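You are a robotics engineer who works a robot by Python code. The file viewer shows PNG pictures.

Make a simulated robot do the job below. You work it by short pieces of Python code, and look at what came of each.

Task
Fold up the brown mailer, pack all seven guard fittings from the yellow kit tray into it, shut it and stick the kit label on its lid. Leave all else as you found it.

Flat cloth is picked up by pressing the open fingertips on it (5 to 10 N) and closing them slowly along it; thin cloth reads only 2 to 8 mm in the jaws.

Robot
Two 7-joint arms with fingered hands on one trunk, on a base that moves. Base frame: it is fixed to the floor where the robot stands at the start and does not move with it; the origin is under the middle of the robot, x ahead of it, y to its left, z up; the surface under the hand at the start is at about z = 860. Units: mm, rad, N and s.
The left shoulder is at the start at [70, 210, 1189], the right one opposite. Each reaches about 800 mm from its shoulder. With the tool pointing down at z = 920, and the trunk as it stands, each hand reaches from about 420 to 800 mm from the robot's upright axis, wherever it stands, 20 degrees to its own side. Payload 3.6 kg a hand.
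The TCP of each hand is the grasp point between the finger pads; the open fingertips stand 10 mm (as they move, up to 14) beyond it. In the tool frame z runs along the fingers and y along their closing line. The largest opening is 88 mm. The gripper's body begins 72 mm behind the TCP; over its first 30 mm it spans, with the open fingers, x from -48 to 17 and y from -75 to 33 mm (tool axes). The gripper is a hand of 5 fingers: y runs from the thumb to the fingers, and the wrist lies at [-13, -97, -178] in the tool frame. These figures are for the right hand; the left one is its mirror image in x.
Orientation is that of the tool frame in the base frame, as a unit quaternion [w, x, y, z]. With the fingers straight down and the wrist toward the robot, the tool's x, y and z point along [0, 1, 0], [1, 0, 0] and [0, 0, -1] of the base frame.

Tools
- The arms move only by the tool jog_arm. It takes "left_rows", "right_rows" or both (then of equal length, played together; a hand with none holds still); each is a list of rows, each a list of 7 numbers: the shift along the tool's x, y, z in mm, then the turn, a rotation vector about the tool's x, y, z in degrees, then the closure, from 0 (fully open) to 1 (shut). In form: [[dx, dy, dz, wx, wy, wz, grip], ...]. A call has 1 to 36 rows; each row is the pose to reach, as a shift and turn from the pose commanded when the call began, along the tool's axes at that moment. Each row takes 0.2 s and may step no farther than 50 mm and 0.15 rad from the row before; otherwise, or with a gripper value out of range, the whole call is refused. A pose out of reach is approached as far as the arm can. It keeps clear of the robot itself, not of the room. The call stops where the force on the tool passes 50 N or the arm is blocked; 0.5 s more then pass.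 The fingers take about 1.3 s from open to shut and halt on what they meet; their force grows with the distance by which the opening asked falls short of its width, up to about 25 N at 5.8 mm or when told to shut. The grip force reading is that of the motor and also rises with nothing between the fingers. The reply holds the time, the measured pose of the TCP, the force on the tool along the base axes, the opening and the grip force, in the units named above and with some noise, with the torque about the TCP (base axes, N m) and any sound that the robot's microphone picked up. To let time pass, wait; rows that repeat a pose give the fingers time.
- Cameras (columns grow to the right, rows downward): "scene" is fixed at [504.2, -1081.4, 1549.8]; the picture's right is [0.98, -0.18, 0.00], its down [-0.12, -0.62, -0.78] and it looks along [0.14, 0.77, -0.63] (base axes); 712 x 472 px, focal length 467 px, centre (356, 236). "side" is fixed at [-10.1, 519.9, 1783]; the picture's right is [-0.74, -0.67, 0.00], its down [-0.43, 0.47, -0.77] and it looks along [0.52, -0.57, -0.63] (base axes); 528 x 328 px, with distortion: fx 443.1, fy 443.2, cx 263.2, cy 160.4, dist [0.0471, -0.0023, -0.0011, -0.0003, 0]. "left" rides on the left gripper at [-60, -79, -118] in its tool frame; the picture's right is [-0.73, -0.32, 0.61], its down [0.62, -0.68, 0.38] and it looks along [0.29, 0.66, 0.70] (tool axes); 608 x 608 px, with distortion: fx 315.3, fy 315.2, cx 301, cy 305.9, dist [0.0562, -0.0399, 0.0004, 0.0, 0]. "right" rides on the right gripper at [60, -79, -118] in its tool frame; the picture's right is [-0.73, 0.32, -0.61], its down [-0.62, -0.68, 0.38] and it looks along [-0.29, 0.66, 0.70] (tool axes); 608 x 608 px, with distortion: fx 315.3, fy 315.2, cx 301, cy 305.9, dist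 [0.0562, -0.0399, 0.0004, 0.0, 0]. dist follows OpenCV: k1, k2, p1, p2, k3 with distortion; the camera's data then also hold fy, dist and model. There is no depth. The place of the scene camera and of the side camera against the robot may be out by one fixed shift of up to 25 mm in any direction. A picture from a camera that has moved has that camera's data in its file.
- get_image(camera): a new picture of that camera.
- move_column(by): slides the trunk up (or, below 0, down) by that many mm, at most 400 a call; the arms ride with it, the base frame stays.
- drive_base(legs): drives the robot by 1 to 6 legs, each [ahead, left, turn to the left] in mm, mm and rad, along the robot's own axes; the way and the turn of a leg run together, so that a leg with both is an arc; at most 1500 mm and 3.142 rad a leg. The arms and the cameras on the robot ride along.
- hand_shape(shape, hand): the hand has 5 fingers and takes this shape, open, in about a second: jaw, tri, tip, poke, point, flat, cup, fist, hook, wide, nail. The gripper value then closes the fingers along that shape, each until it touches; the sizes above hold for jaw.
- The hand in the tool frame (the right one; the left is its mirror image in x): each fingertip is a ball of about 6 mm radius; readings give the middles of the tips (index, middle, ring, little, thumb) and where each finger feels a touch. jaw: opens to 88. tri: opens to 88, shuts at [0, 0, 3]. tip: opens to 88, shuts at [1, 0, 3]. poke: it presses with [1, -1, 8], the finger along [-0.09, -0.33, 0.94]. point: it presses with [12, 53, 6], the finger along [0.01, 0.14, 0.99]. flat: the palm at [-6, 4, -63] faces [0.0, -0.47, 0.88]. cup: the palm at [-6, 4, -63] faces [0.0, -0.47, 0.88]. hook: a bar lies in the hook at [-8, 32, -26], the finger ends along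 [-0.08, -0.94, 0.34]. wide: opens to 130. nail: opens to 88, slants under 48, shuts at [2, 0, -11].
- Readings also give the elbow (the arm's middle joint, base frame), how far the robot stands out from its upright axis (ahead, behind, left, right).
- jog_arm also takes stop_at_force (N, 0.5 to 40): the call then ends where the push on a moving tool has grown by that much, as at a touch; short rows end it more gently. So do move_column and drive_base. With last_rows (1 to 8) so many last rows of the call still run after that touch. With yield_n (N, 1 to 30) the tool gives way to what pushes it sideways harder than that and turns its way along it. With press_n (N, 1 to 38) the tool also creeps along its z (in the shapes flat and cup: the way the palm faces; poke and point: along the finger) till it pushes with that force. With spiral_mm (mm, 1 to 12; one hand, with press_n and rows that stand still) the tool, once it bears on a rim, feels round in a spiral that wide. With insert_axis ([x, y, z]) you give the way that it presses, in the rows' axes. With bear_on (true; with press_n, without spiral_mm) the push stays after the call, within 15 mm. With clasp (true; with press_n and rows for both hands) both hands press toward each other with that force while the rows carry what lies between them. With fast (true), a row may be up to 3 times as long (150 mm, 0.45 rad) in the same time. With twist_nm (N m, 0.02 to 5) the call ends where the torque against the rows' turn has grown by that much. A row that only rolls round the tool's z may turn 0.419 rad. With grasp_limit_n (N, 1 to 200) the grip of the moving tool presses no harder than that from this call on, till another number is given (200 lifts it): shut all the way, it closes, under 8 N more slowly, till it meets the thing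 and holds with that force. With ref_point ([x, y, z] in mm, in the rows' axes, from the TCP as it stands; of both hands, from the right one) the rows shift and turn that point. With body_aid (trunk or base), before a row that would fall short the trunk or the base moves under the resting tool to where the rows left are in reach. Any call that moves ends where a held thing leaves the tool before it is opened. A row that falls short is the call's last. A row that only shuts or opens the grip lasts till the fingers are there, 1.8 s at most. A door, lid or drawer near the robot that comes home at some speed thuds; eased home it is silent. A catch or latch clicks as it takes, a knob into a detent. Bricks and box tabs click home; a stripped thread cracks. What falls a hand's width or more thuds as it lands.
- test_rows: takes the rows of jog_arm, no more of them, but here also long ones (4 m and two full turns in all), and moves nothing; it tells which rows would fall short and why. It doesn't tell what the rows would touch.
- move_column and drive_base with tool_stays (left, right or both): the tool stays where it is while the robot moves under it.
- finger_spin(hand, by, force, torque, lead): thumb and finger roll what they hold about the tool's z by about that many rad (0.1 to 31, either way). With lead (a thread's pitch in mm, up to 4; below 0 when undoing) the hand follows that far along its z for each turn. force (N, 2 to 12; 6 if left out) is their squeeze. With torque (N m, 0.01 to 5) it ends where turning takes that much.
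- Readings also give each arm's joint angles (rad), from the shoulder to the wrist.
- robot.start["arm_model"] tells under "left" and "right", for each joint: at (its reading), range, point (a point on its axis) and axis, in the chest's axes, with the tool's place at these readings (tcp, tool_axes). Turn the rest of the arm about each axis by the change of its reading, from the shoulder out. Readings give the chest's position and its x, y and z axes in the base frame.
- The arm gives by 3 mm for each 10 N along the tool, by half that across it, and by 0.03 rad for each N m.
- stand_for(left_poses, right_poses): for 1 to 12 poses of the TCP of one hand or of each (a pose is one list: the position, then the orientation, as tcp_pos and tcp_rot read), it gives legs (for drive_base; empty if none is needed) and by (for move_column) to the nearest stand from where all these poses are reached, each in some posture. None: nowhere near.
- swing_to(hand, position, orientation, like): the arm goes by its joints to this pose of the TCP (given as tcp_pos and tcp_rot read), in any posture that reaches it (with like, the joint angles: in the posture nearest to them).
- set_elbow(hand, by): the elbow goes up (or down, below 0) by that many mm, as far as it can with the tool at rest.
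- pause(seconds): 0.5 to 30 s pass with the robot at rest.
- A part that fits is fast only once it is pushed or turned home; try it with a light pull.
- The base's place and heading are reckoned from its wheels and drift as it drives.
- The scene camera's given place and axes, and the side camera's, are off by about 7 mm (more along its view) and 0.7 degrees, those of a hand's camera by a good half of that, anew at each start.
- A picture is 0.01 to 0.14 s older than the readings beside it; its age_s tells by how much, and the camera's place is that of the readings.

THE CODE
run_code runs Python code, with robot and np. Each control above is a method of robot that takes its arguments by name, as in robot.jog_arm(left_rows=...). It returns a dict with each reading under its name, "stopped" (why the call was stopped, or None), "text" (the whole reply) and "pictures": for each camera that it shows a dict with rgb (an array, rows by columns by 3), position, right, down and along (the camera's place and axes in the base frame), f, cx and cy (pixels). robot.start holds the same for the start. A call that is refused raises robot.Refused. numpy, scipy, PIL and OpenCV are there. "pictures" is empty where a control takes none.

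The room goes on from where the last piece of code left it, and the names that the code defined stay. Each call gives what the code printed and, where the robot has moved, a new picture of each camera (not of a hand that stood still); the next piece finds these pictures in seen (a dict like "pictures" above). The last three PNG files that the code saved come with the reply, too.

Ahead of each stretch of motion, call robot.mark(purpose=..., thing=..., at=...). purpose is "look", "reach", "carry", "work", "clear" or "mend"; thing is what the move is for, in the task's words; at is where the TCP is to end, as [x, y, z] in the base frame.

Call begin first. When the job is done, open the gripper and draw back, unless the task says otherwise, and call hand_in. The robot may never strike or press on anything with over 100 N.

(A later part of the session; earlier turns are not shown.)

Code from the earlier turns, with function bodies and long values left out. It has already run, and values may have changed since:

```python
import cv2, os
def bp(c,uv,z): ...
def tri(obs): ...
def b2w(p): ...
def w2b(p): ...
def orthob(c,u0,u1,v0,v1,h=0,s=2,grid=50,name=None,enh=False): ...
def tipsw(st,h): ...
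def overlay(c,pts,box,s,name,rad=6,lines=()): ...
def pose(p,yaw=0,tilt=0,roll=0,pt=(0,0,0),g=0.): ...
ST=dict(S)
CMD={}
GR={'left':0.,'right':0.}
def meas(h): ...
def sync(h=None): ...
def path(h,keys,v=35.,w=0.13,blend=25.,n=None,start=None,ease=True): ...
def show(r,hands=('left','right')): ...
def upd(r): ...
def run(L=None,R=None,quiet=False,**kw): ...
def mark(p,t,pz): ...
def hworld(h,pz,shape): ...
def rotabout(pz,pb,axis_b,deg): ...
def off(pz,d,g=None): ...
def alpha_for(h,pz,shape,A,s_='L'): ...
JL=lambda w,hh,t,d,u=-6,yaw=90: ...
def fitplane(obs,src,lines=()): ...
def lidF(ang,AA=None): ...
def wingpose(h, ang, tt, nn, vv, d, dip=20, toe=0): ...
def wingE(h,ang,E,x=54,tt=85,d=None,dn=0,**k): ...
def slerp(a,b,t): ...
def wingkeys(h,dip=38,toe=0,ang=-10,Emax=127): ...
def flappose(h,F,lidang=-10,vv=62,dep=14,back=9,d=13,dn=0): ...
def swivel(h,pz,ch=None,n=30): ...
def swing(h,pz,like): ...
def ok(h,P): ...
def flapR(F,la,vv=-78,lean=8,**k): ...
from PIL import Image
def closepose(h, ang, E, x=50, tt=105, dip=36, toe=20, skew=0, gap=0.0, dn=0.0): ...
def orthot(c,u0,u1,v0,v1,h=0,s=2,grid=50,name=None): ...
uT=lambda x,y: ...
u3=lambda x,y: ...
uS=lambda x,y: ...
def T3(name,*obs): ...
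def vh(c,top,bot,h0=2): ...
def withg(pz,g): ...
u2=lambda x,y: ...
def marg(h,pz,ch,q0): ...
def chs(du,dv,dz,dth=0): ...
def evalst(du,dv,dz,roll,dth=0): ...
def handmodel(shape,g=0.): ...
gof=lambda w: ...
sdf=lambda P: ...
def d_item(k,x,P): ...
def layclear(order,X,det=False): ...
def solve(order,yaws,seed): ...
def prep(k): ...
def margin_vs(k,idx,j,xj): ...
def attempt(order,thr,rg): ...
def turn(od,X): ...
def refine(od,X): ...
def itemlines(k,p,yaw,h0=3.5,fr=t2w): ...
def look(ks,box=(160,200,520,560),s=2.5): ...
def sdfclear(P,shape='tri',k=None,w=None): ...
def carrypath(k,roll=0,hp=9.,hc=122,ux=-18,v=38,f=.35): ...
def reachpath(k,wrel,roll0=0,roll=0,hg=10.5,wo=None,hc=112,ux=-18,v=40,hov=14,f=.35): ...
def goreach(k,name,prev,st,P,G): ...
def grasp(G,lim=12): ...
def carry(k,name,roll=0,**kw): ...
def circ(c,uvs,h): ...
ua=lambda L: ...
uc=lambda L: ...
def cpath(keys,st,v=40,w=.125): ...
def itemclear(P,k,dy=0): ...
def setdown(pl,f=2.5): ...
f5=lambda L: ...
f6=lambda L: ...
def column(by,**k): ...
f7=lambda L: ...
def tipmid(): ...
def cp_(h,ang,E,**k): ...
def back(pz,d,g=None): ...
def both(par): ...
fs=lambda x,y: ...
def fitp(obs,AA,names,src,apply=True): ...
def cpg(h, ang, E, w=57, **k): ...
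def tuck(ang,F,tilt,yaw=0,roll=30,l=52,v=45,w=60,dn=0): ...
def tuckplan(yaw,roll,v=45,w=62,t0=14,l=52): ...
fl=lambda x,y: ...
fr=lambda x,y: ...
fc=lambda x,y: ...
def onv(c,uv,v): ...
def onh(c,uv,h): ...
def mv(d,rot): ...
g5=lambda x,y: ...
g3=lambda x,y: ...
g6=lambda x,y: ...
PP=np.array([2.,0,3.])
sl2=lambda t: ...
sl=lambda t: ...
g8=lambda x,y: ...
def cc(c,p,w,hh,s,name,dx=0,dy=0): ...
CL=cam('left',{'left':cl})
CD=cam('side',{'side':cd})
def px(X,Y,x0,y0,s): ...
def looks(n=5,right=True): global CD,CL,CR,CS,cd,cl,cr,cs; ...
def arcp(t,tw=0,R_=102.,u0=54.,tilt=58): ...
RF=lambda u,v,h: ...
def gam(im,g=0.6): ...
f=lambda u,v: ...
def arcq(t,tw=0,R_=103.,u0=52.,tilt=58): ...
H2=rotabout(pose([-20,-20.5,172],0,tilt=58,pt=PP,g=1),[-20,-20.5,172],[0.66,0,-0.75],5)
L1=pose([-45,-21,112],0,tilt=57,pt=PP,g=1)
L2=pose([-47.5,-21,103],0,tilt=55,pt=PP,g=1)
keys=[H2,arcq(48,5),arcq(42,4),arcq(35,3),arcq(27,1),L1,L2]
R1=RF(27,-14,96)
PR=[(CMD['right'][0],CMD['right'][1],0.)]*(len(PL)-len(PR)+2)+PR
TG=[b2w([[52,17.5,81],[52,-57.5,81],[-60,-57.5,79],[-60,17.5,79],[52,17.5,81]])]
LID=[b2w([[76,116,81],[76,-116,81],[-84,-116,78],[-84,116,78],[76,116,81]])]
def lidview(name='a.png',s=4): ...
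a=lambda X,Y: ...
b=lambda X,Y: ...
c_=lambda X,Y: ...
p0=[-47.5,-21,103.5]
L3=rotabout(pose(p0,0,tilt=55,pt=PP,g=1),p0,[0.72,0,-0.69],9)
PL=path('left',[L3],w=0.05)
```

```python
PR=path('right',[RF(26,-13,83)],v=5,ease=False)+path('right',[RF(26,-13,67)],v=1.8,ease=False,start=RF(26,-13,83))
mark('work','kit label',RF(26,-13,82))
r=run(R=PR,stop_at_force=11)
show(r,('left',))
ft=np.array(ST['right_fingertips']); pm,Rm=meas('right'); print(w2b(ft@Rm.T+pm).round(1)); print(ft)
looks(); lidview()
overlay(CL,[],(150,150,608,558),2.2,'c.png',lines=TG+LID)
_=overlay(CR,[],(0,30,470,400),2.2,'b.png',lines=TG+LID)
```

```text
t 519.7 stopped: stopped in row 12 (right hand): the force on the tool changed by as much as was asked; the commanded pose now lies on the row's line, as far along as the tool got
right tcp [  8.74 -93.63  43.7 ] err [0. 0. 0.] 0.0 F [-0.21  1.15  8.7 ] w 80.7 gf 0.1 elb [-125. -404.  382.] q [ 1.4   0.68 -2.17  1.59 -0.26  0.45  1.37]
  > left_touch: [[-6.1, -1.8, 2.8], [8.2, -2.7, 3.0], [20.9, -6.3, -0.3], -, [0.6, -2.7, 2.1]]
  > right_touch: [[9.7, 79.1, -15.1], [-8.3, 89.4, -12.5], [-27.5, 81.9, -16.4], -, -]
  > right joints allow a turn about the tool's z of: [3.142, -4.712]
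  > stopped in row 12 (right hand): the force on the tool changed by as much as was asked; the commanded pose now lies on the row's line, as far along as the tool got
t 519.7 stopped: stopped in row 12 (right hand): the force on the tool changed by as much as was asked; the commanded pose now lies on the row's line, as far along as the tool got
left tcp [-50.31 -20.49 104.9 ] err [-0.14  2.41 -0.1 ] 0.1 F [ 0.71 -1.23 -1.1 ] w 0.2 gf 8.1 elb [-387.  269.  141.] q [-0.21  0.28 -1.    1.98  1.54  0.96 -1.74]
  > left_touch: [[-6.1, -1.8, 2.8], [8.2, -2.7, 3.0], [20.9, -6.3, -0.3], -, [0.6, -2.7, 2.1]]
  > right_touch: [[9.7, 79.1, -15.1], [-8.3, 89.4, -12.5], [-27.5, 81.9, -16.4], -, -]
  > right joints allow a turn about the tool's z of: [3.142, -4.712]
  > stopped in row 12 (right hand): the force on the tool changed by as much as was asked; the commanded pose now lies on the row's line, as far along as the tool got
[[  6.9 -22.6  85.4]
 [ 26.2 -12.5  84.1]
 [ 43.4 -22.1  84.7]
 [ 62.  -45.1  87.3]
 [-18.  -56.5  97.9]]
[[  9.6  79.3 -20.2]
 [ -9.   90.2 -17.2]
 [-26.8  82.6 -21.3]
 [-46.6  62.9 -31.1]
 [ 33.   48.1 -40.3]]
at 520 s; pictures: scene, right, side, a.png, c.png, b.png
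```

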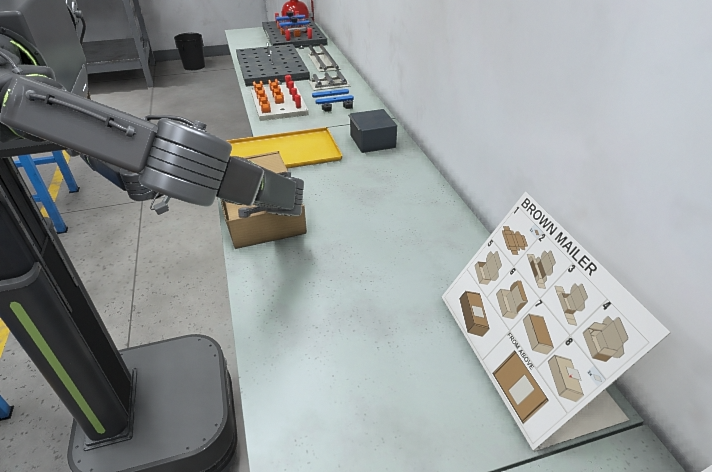

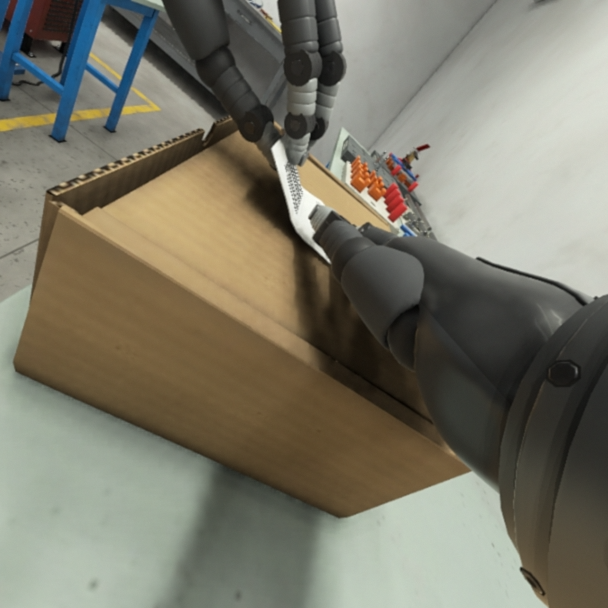

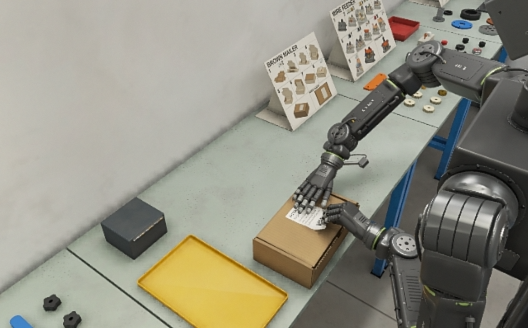

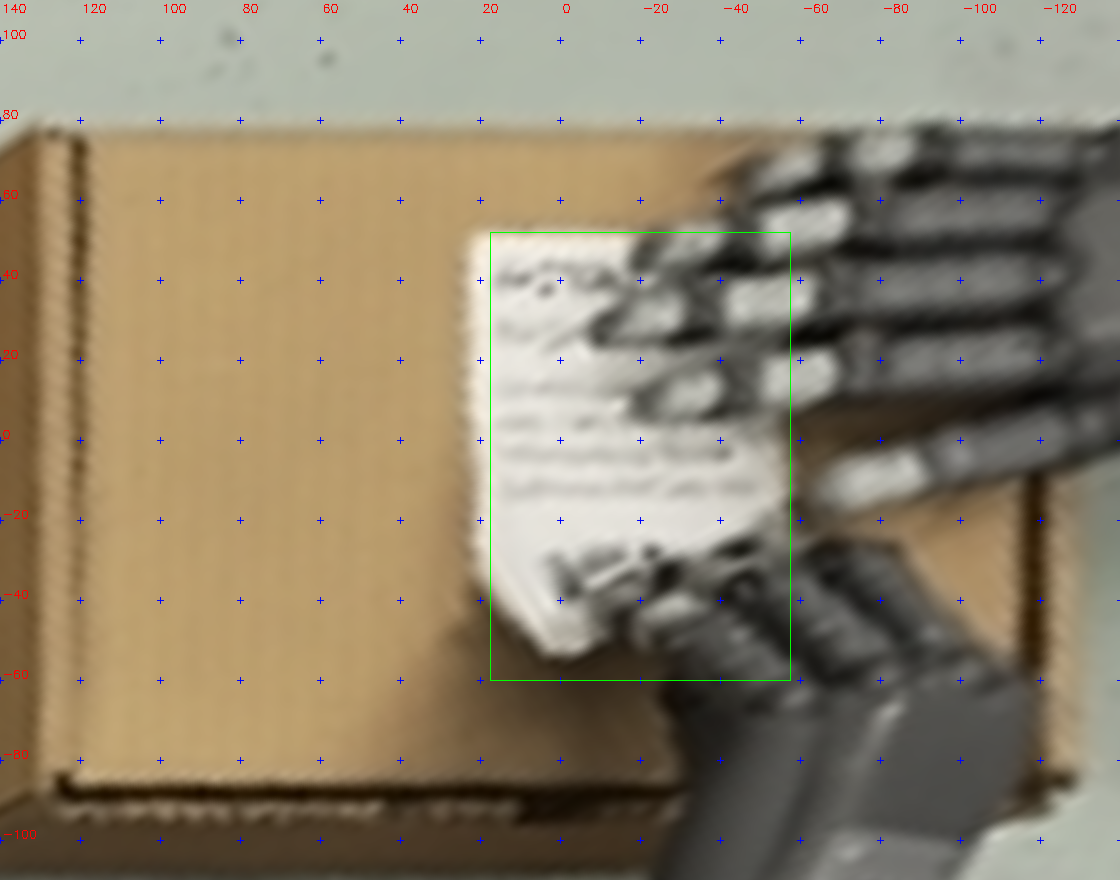

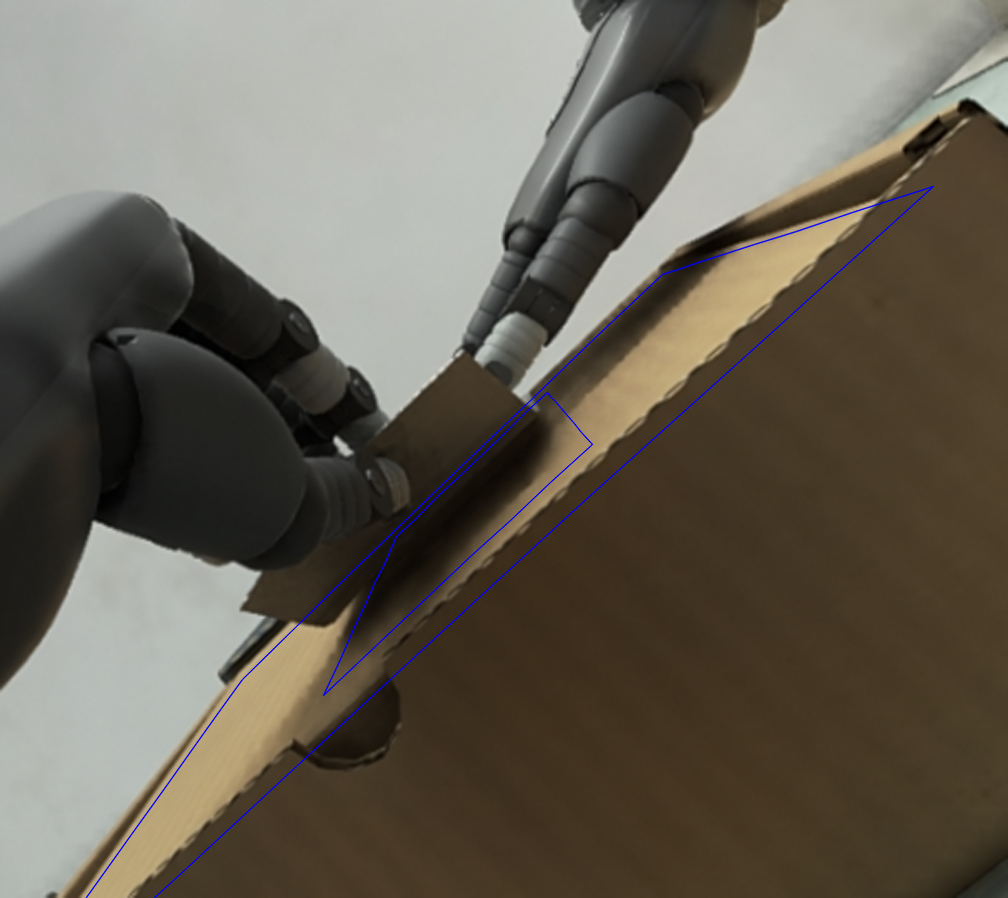

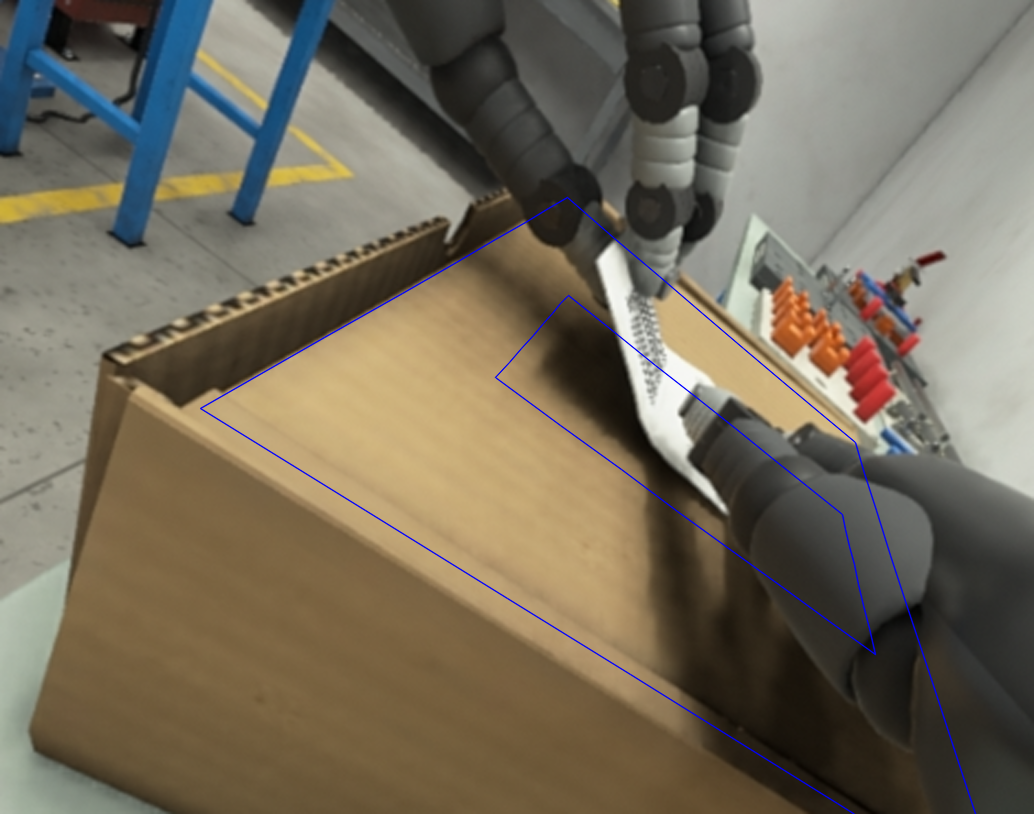

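```python
Rm=CMD['right'][1]
mark('work','kit label',(CMD['right'][0],Rm,0))
r=robot.jog_arm(right_rows=[[0,0,0,0,0,0,0]]*5,press_n=14,insert_axis=[float(x) for x in Rm.T@np.array([0,0,-1.])],bear_on=True); upd(r); sync('right'); show(r,('right',))
pl,Rl=CMD['left']
O=lambda w:(pl+Rl@np.array([0,max(0,w/2+1.),0]),Rl,gof(w))
PL=[O(8),O(16),O(24),O(24)]
mark('clear','kit label',PL[-1])
r=run(L=PL); show(r,('right',))
print(w2b(tipsw(ST,'left')).round(1))
looks(); lidview()
overlay(CL,[],(150,150,608,558),2.2,'c.png',lines=TG+LID)
_=overlay(CR,[],(130,30,430,330),3.3,'b.png',lines=TG+LID)
```

```text
t 521.4 stopped: None
right tcp [  8.61 -93.81  43.2 ] err [0. 0. 0.] 0.0 F [-1.02  1.79 12.6 ] w 80.7 gf 0.1 elb [-126. -401.  377.] q [ 1.4   0.68 -2.17  1.59 -0.26  0.45  1.37]
  > left_mean force: [0.09, 0.04, -0.08]
  > left_touch: [[-6.4, -0.6, 3.0], [7.8, -2.8, 2.7], [20.9, -7.1, -0.1], -, [-0.1, -1.6, 1.3]]
  > right_mean force: [-0.92, 0.91, 11.26]
  > right_still pressing with: 14
  > right_touch: [[10.8, 79.4, -16.3], [-9.0, 87.9, -14.3], [-28.0, 81.7, -18.2], -, -]
  > right joints allow a turn about the tool's z of: [3.142, -4.712]
t 522.8 stopped: None
left tcp [-43.41 -22.86 115.6 ] err [-0.58  2.04  0.07] 0.3 F [-0.44 -1.45 -0.1 ] w 30.8 gf 0.1 elb [-385.  263.  142.] q [-0.2   0.27 -0.99  2.    1.58  0.94 -1.78]
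  > left_touch: [-, -, -, -, [0.1, -20.9, 0.4]]
  > right_still pressing with: 14
  > right_touch: [-, [-9.1, 88.9, -13.7], [-27.5, 81.2, -18.0], -, -]
  > left joints allow a turn about the tool's z of: [1.396, -1.047]
t 522.8 stopped: None
right tcp [  8.64 -93.61  43.4 ] err [0.03 0.2  0.2 ] 0.4 F [-1.36  2.76 14.9 ] w 80.7 gf 0.1 elb [-125. -404.  379.] q [ 1.4   0.68 -2.17  1.59 -0.26  0.45  1.36]
  > left_touch: [-, -, -, -, [0.1, -20.9, 0.4]]
  > right_still pressing with: 14
  > right_touch: [-, [-9.1, 88.9, -13.7], [-27.5, 81.2, -18.0], -, -]
  > left joints allow a turn about the tool's z of: [1.396, -1.047]
[[-31.5 -30.8 127.3]
 [-29.9 -16.7 129.5]
 [-31.1  -2.6 132.9]
 [-37.1  10.5 141.3]
 [-57.5 -20.5  93.5]]
at 523 s; pictures: scene, left, side, a.png, c.png, b.png
```

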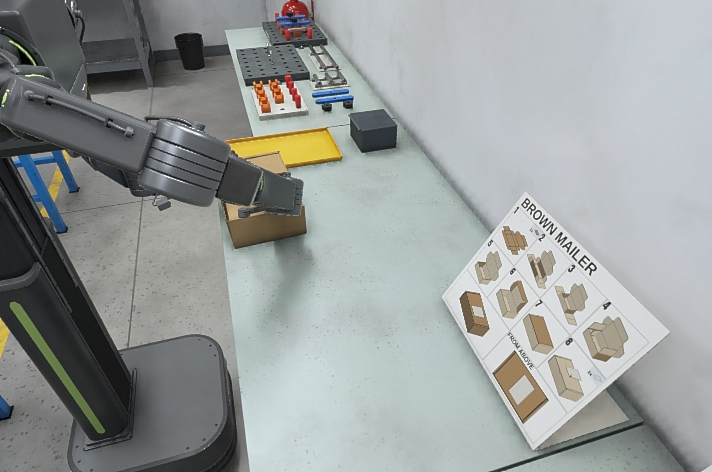

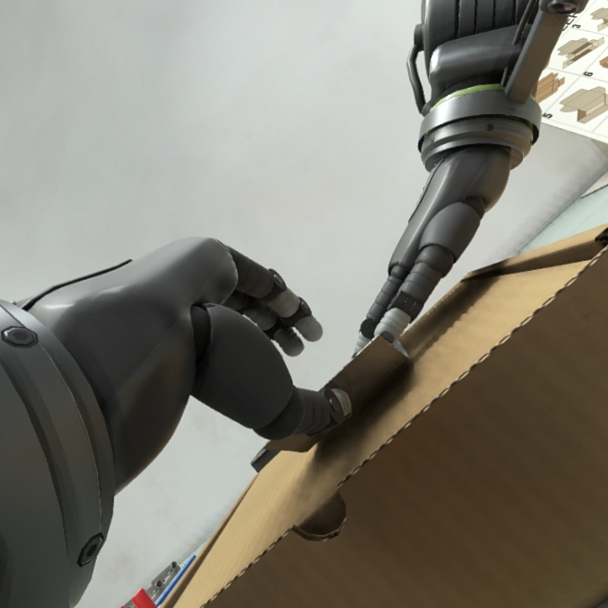

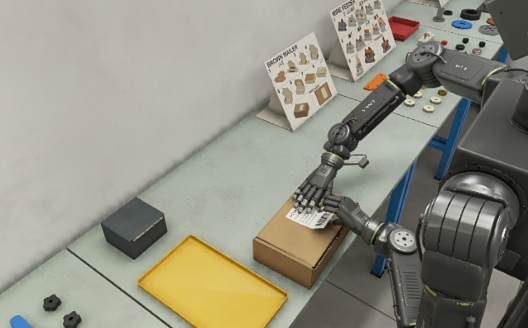

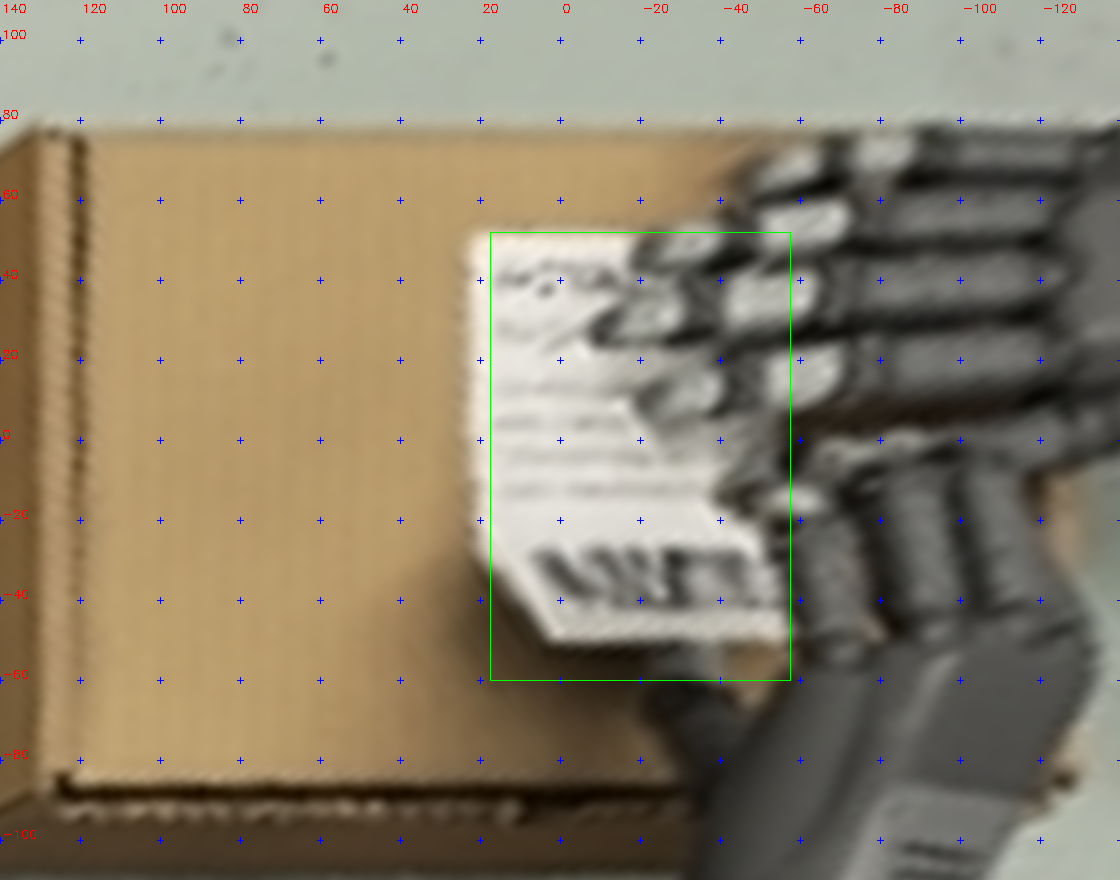

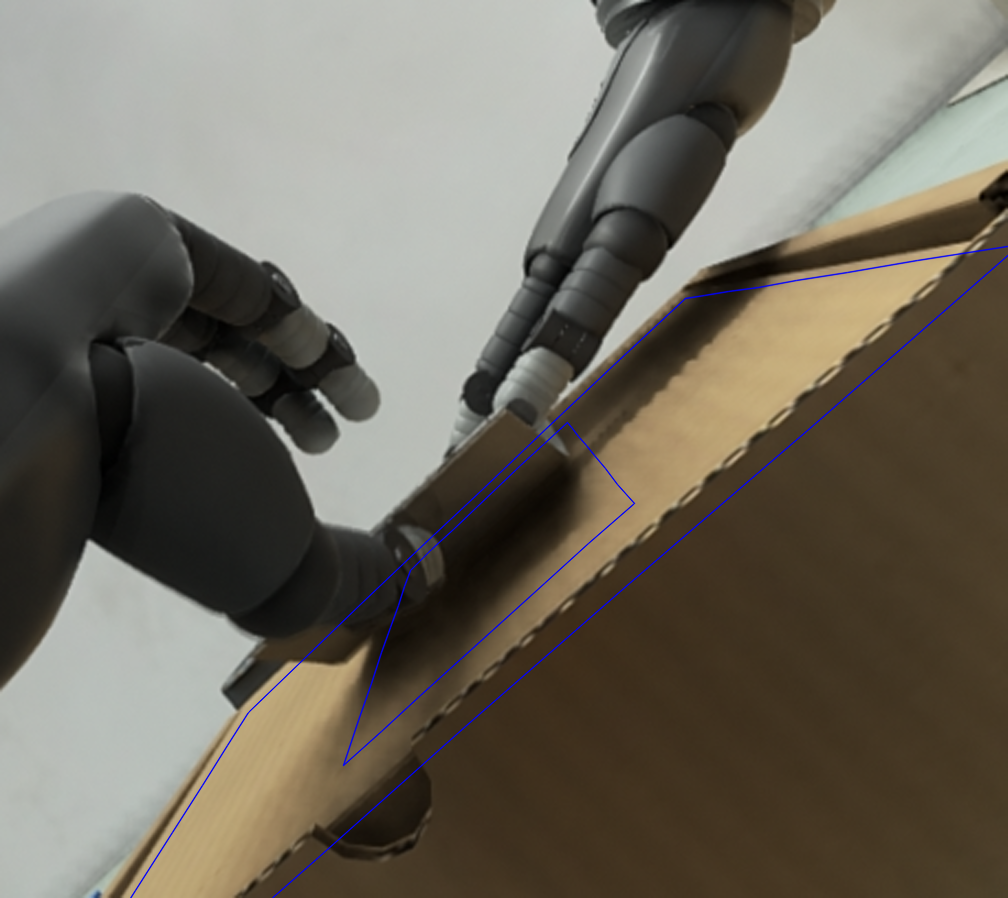

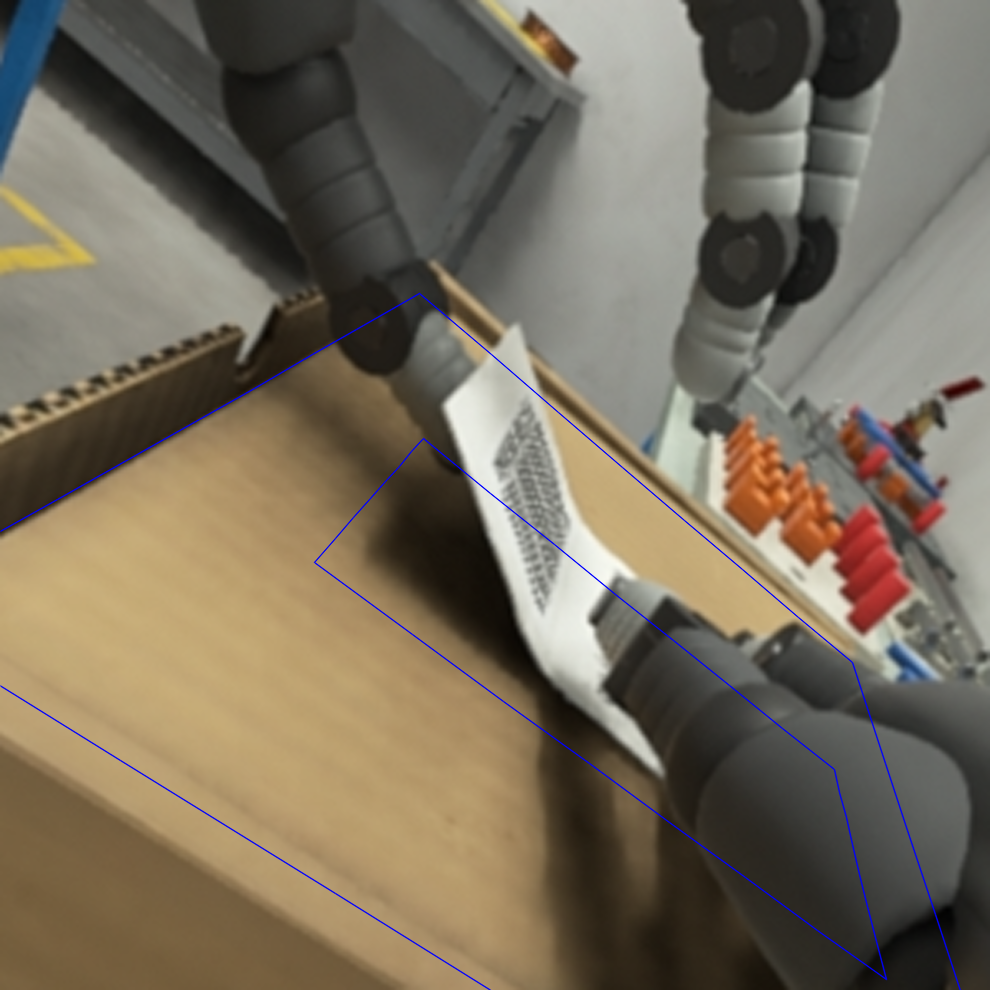

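```python
c0=(CMD['left'][0],CMD['left'][1],GR['left'])
PL=[off(c0,[-2.5*i,0,0.2*i]) for i in range(1,7)]
mark('clear','kit label',PL[-1])
r=run(L=PL,stop_at_force=6); show(r,('right',))
print(w2b(tipsw(ST,'left')).round(1)); print(ST['right_fingertips'])
looks(); lidview()
overlay(CL,[],(150,150,608,558),2.2,'c.png',lines=TG+LID)
_=overlay(CR,[],(130,30,430,330),3.3,'b.png',lines=TG+LID)
```

```text
t 524.7 stopped: stopped in row 5 (left hand): the force on the tool changed by as much as was asked; the commanded pose now lies on the row's line, as far along as the tool got
left tcp [-48.5  -22.42 115.8 ] err [0. 0. 0.] 0.0 F [ 0.39 -1.28  0.1 ] w 24.6 gf 0.0 elb [-394.  266.  140.] q [-0.22  0.27 -0.99  2.01  1.56  0.95 -1.78]
  > left_touch: [-, -, -, -, [1.9, -12.5, 2.5]]
  > right_still pressing with: 14
  > right_touch: [-, [-9.0, 87.6, -12.7], [-28.1, 80.9, -17.3], -, -]
  > left joints allow a turn about the tool's z of: [1.396, -1.047]
  > stopped in row 5 (left hand): the force on the tool changed by as much as was asked; the commanded pose now lies on the row's line, as far along as the tool got
t 524.7 stopped: stopped in row 5 (left hand): the force on the tool changed by as much as was asked; the commanded pose now lies on the row's line, as far along as the tool got
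right tcp [  8.58 -93.4   43.9 ] err [-0.03  0.41  0.7 ] 0.4 F [ 0.    2.43 15.2 ] w 80.7 gf 0.1 elb [-127. -402.  379.] q [ 1.4   0.68 -2.17  1.59 -0.26  0.45  1.36]
  > left_touch: [-, -, -, -, [1.9, -12.5, 2.5]]
  > right_still pressing with: 14
  > right_touch: [-, [-9.0, 87.6, -12.7], [-28.1, 80.9, -17.3], -, -]
  > left joints allow a turn about the tool's z of: [1.396, -1.047]
  > stopped in row 5 (left hand): the force on the tool changed by as much as was asked; the commanded pose now lies on the row's line, as far along as the tool got
[[-36.6 -30.4 127.4]
 [-35.  -16.2 129.7]
 [-36.2  -2.1 133.1]
 [-42.2  10.9 141.6]
 [-57.1 -18.2  98.6]]
[[9.9, 80.6, -21.4], [-8.9, 89.3, -15.9], [-28.4, 81.4, -20.4], [-46.6, 62.9, -31.1], [33.0, 48.1, -40.3]]
at 525 s; pictures: scene, left, side, a.png, c.png, b.png
```

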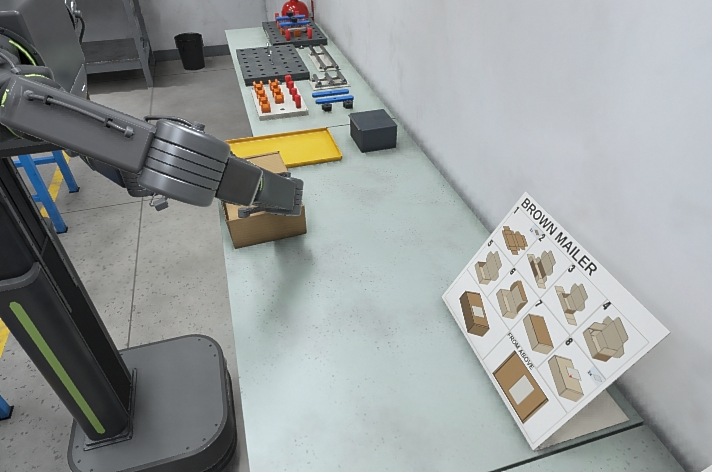

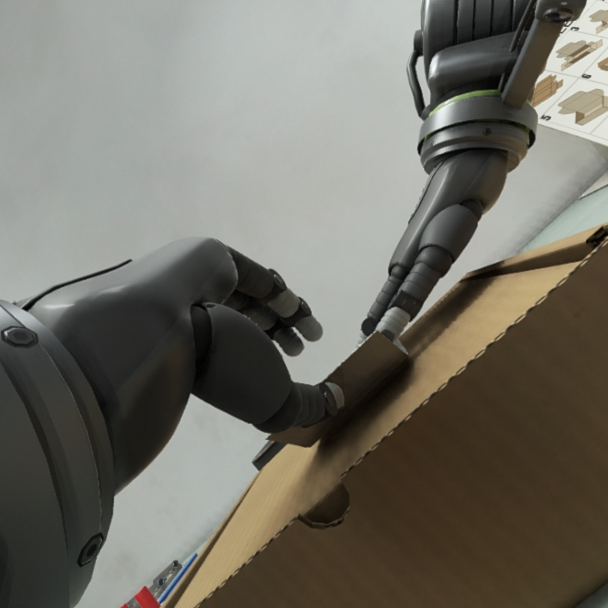

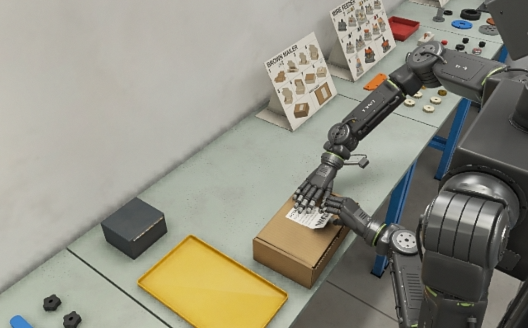

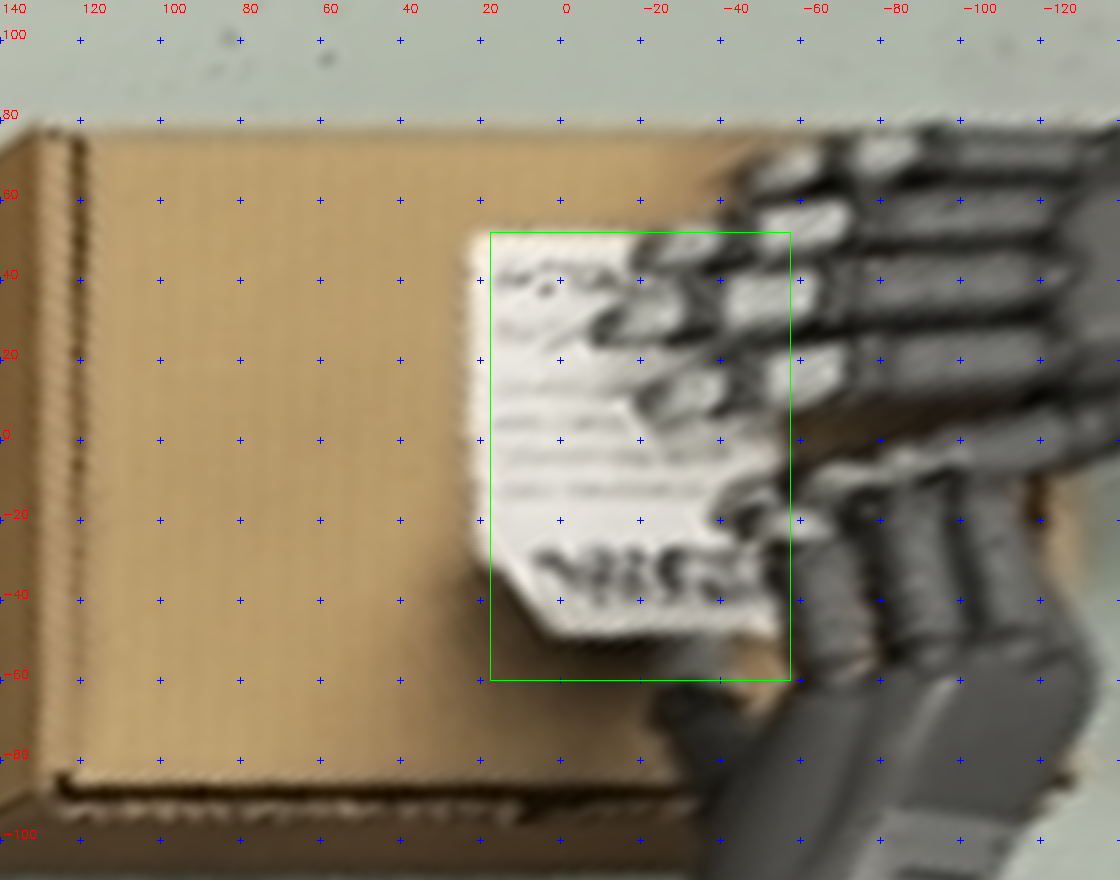

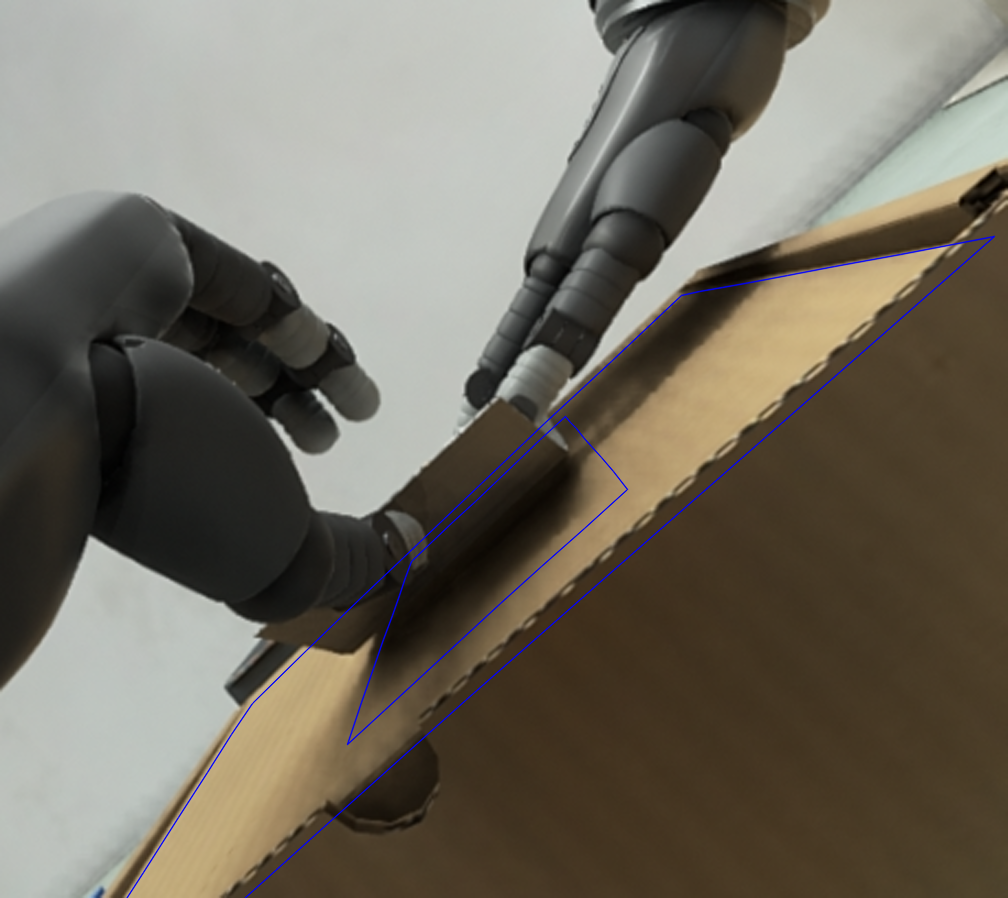

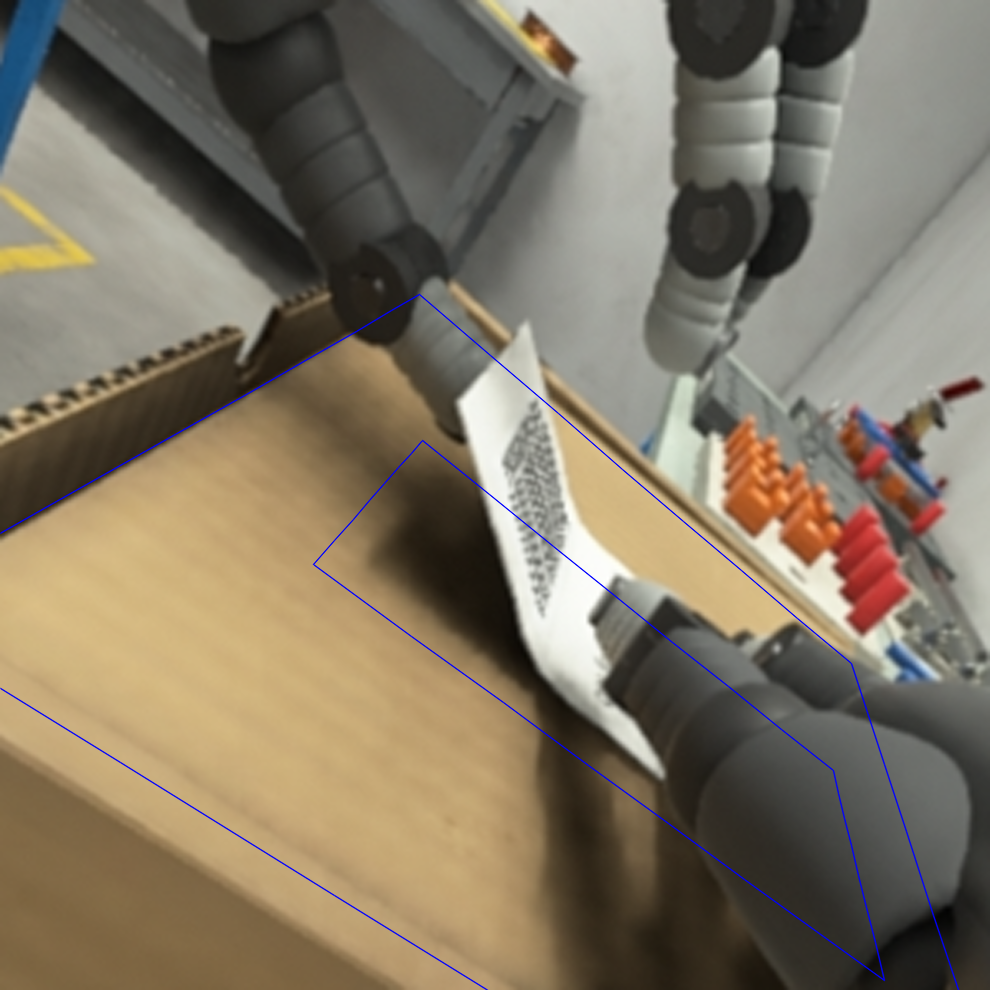

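```python
c0=(CMD['left'][0],CMD['left'][1],GR['left'])
Tb=w2b(tipsw(ST,'left'))[4]; print(Tb, ST['left_fingertips'])
ks=[off(rotabout(c0,Tb,[0,1,0],a_),d) for a_,d in ((14,[-1,0,0]),(26,[-4,0,0.5]),(33,[-10,0,1]),(35,[-16,0,2]))]
PL=path('left',ks,v=2.5,w=0.07,blend=3,ease=False)
print(len(PL),ok('left',PL))
pr,Rr=meas('right'); hr=hworld('right',(pr,Rr,0),'flat')
print([round(float(min((np.linalg.norm(a[0][:,None]-b[0][None],axis=2)-a[1][:,None]-b[1][None]).min() for a in hworld('left',p,'jaw').values() for b in hr.values()))) for p in PL])
ftl=np.array(ST['left_fingertips']); 
for k in ks: print(w2b(ftl@k[1].T+k[0]).round().tolist())
```

```text
[-57.07 -18.22  98.64] [[-5.3, 17.4, 3.3], [9.1, 17.9, 3.0], [23.3, 17.9, -0.3], [36.5, 19.4, -10.3], [1.3, -19.4, 2.7]]
11 True
[28, 26, 25, 23, 22, 21, 20, 20, 20, 21, 23]
[[-31.0, -30.0, 122.0], [-29.0, -16.0, 123.0], [-29.0, -2.0, 127.0], [-33.0, 11.0, 137.0], [-58.0, -18.0, 99.0]]
[[-30.0, -30.0, 116.0], [-28.0, -16.0, 117.0], [-27.0, -2.0, 121.0], [-29.0, 11.0, 131.0], [-61.0, -18.0, 99.0]]
[[-34.0, -30.0, 113.0], [-32.0, -16.0, 114.0], [-31.0, -2.0, 117.0], [-31.0, 11.0, 128.0], [-67.0, -18.0, 100.0]]
[[-40.0, -30.0, 112.0], [-37.0, -16.0, 113.0], [-36.0, -2.0, 117.0], [-36.0, 11.0, 127.0], [-73.0, -18.0, 101.0]]
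at 525 s; pictures: scene, side
```

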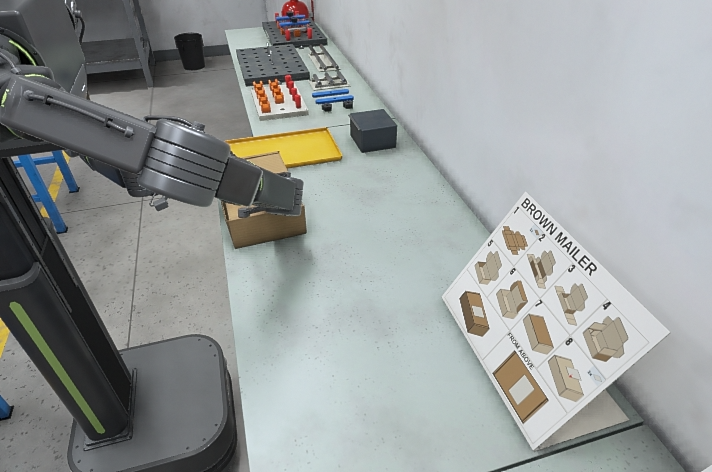

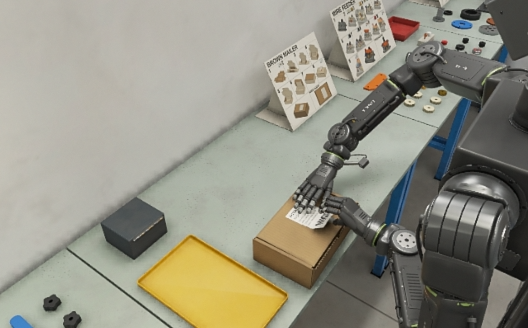

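```python
mark('clear','kit label',PL[-1])
r=run(L=PL,stop_at_force=10); show(r,('right',))
print(w2b(tipsw(ST,'left')).round(1)); print(ST['left_fingertips']); print(ST['right_fingertips']); print(ST['left_torque'])
looks(); lidview()
overlay(CL,[],(150,200,608,608),2.2,'c.png',lines=TG+LID)
_=overlay(CR,[],(130,30,430,330),3.3,'b.png',lines=TG+LID)
```

```text
t 528.5 stopped: None
left tcp [-55.46 -23.38 110.2 ] err [ 0.75 -0.97  0.42] 0.3 F [-0.23  1.05  0.7 ] w 25.0 gf 0.0 elb [-374.  218.  135.] q [-0.17  0.12 -0.86  2.26  2.44  1.28 -2.5 ]
  > right_still pressing with: 14
  > right_touch: [-, [-8.6, 88.0, -12.6], [-27.9, 80.9, -16.6], -, -]
  > left joints allow a turn about the tool's z of: [0.349, -0.349]
t 528.5 stopped: None
right tcp [  8.54 -93.6   44.  ] err [-0.07  0.21  0.8 ] 0.3 F [-1.5   1.37 13.9 ] w 80.7 gf 0.0 elb [-124. -405.  379.] q [ 1.4   0.68 -2.17  1.59 -0.26  0.45  1.36]
  > right_still pressing with: 14
  > right_touch: [-, [-8.6, 88.0, -12.6], [-27.9, 80.9, -16.6], -, -]
  > left joints allow a turn about the tool's z of: [0.349, -0.349]
[[-39.  -31.4 112.8]
 [-36.4 -17.2 113.7]
 [-35.4  -3.1 117.3]
 [-35.4   9.9 127.7]
 [-72.3 -20.8 100.5]]
[[-5.3, 17.4, 3.3], [9.1, 17.9, 3.0], [23.3, 17.9, -0.3], [36.5, 19.4, -10.3], [-0.3, -19.3, 3.4]]
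[[9.9, 80.6, -21.4], [-8.9, 89.3, -15.9], [-28.4, 81.4, -20.4], [-46.6, 62.9, -31.1], [33.0, 48.1, -40.3]]
[-0.02, 0.02, 0.0]
at 528 s; pictures: scene, left, side, a.png, c.png, b.png
```

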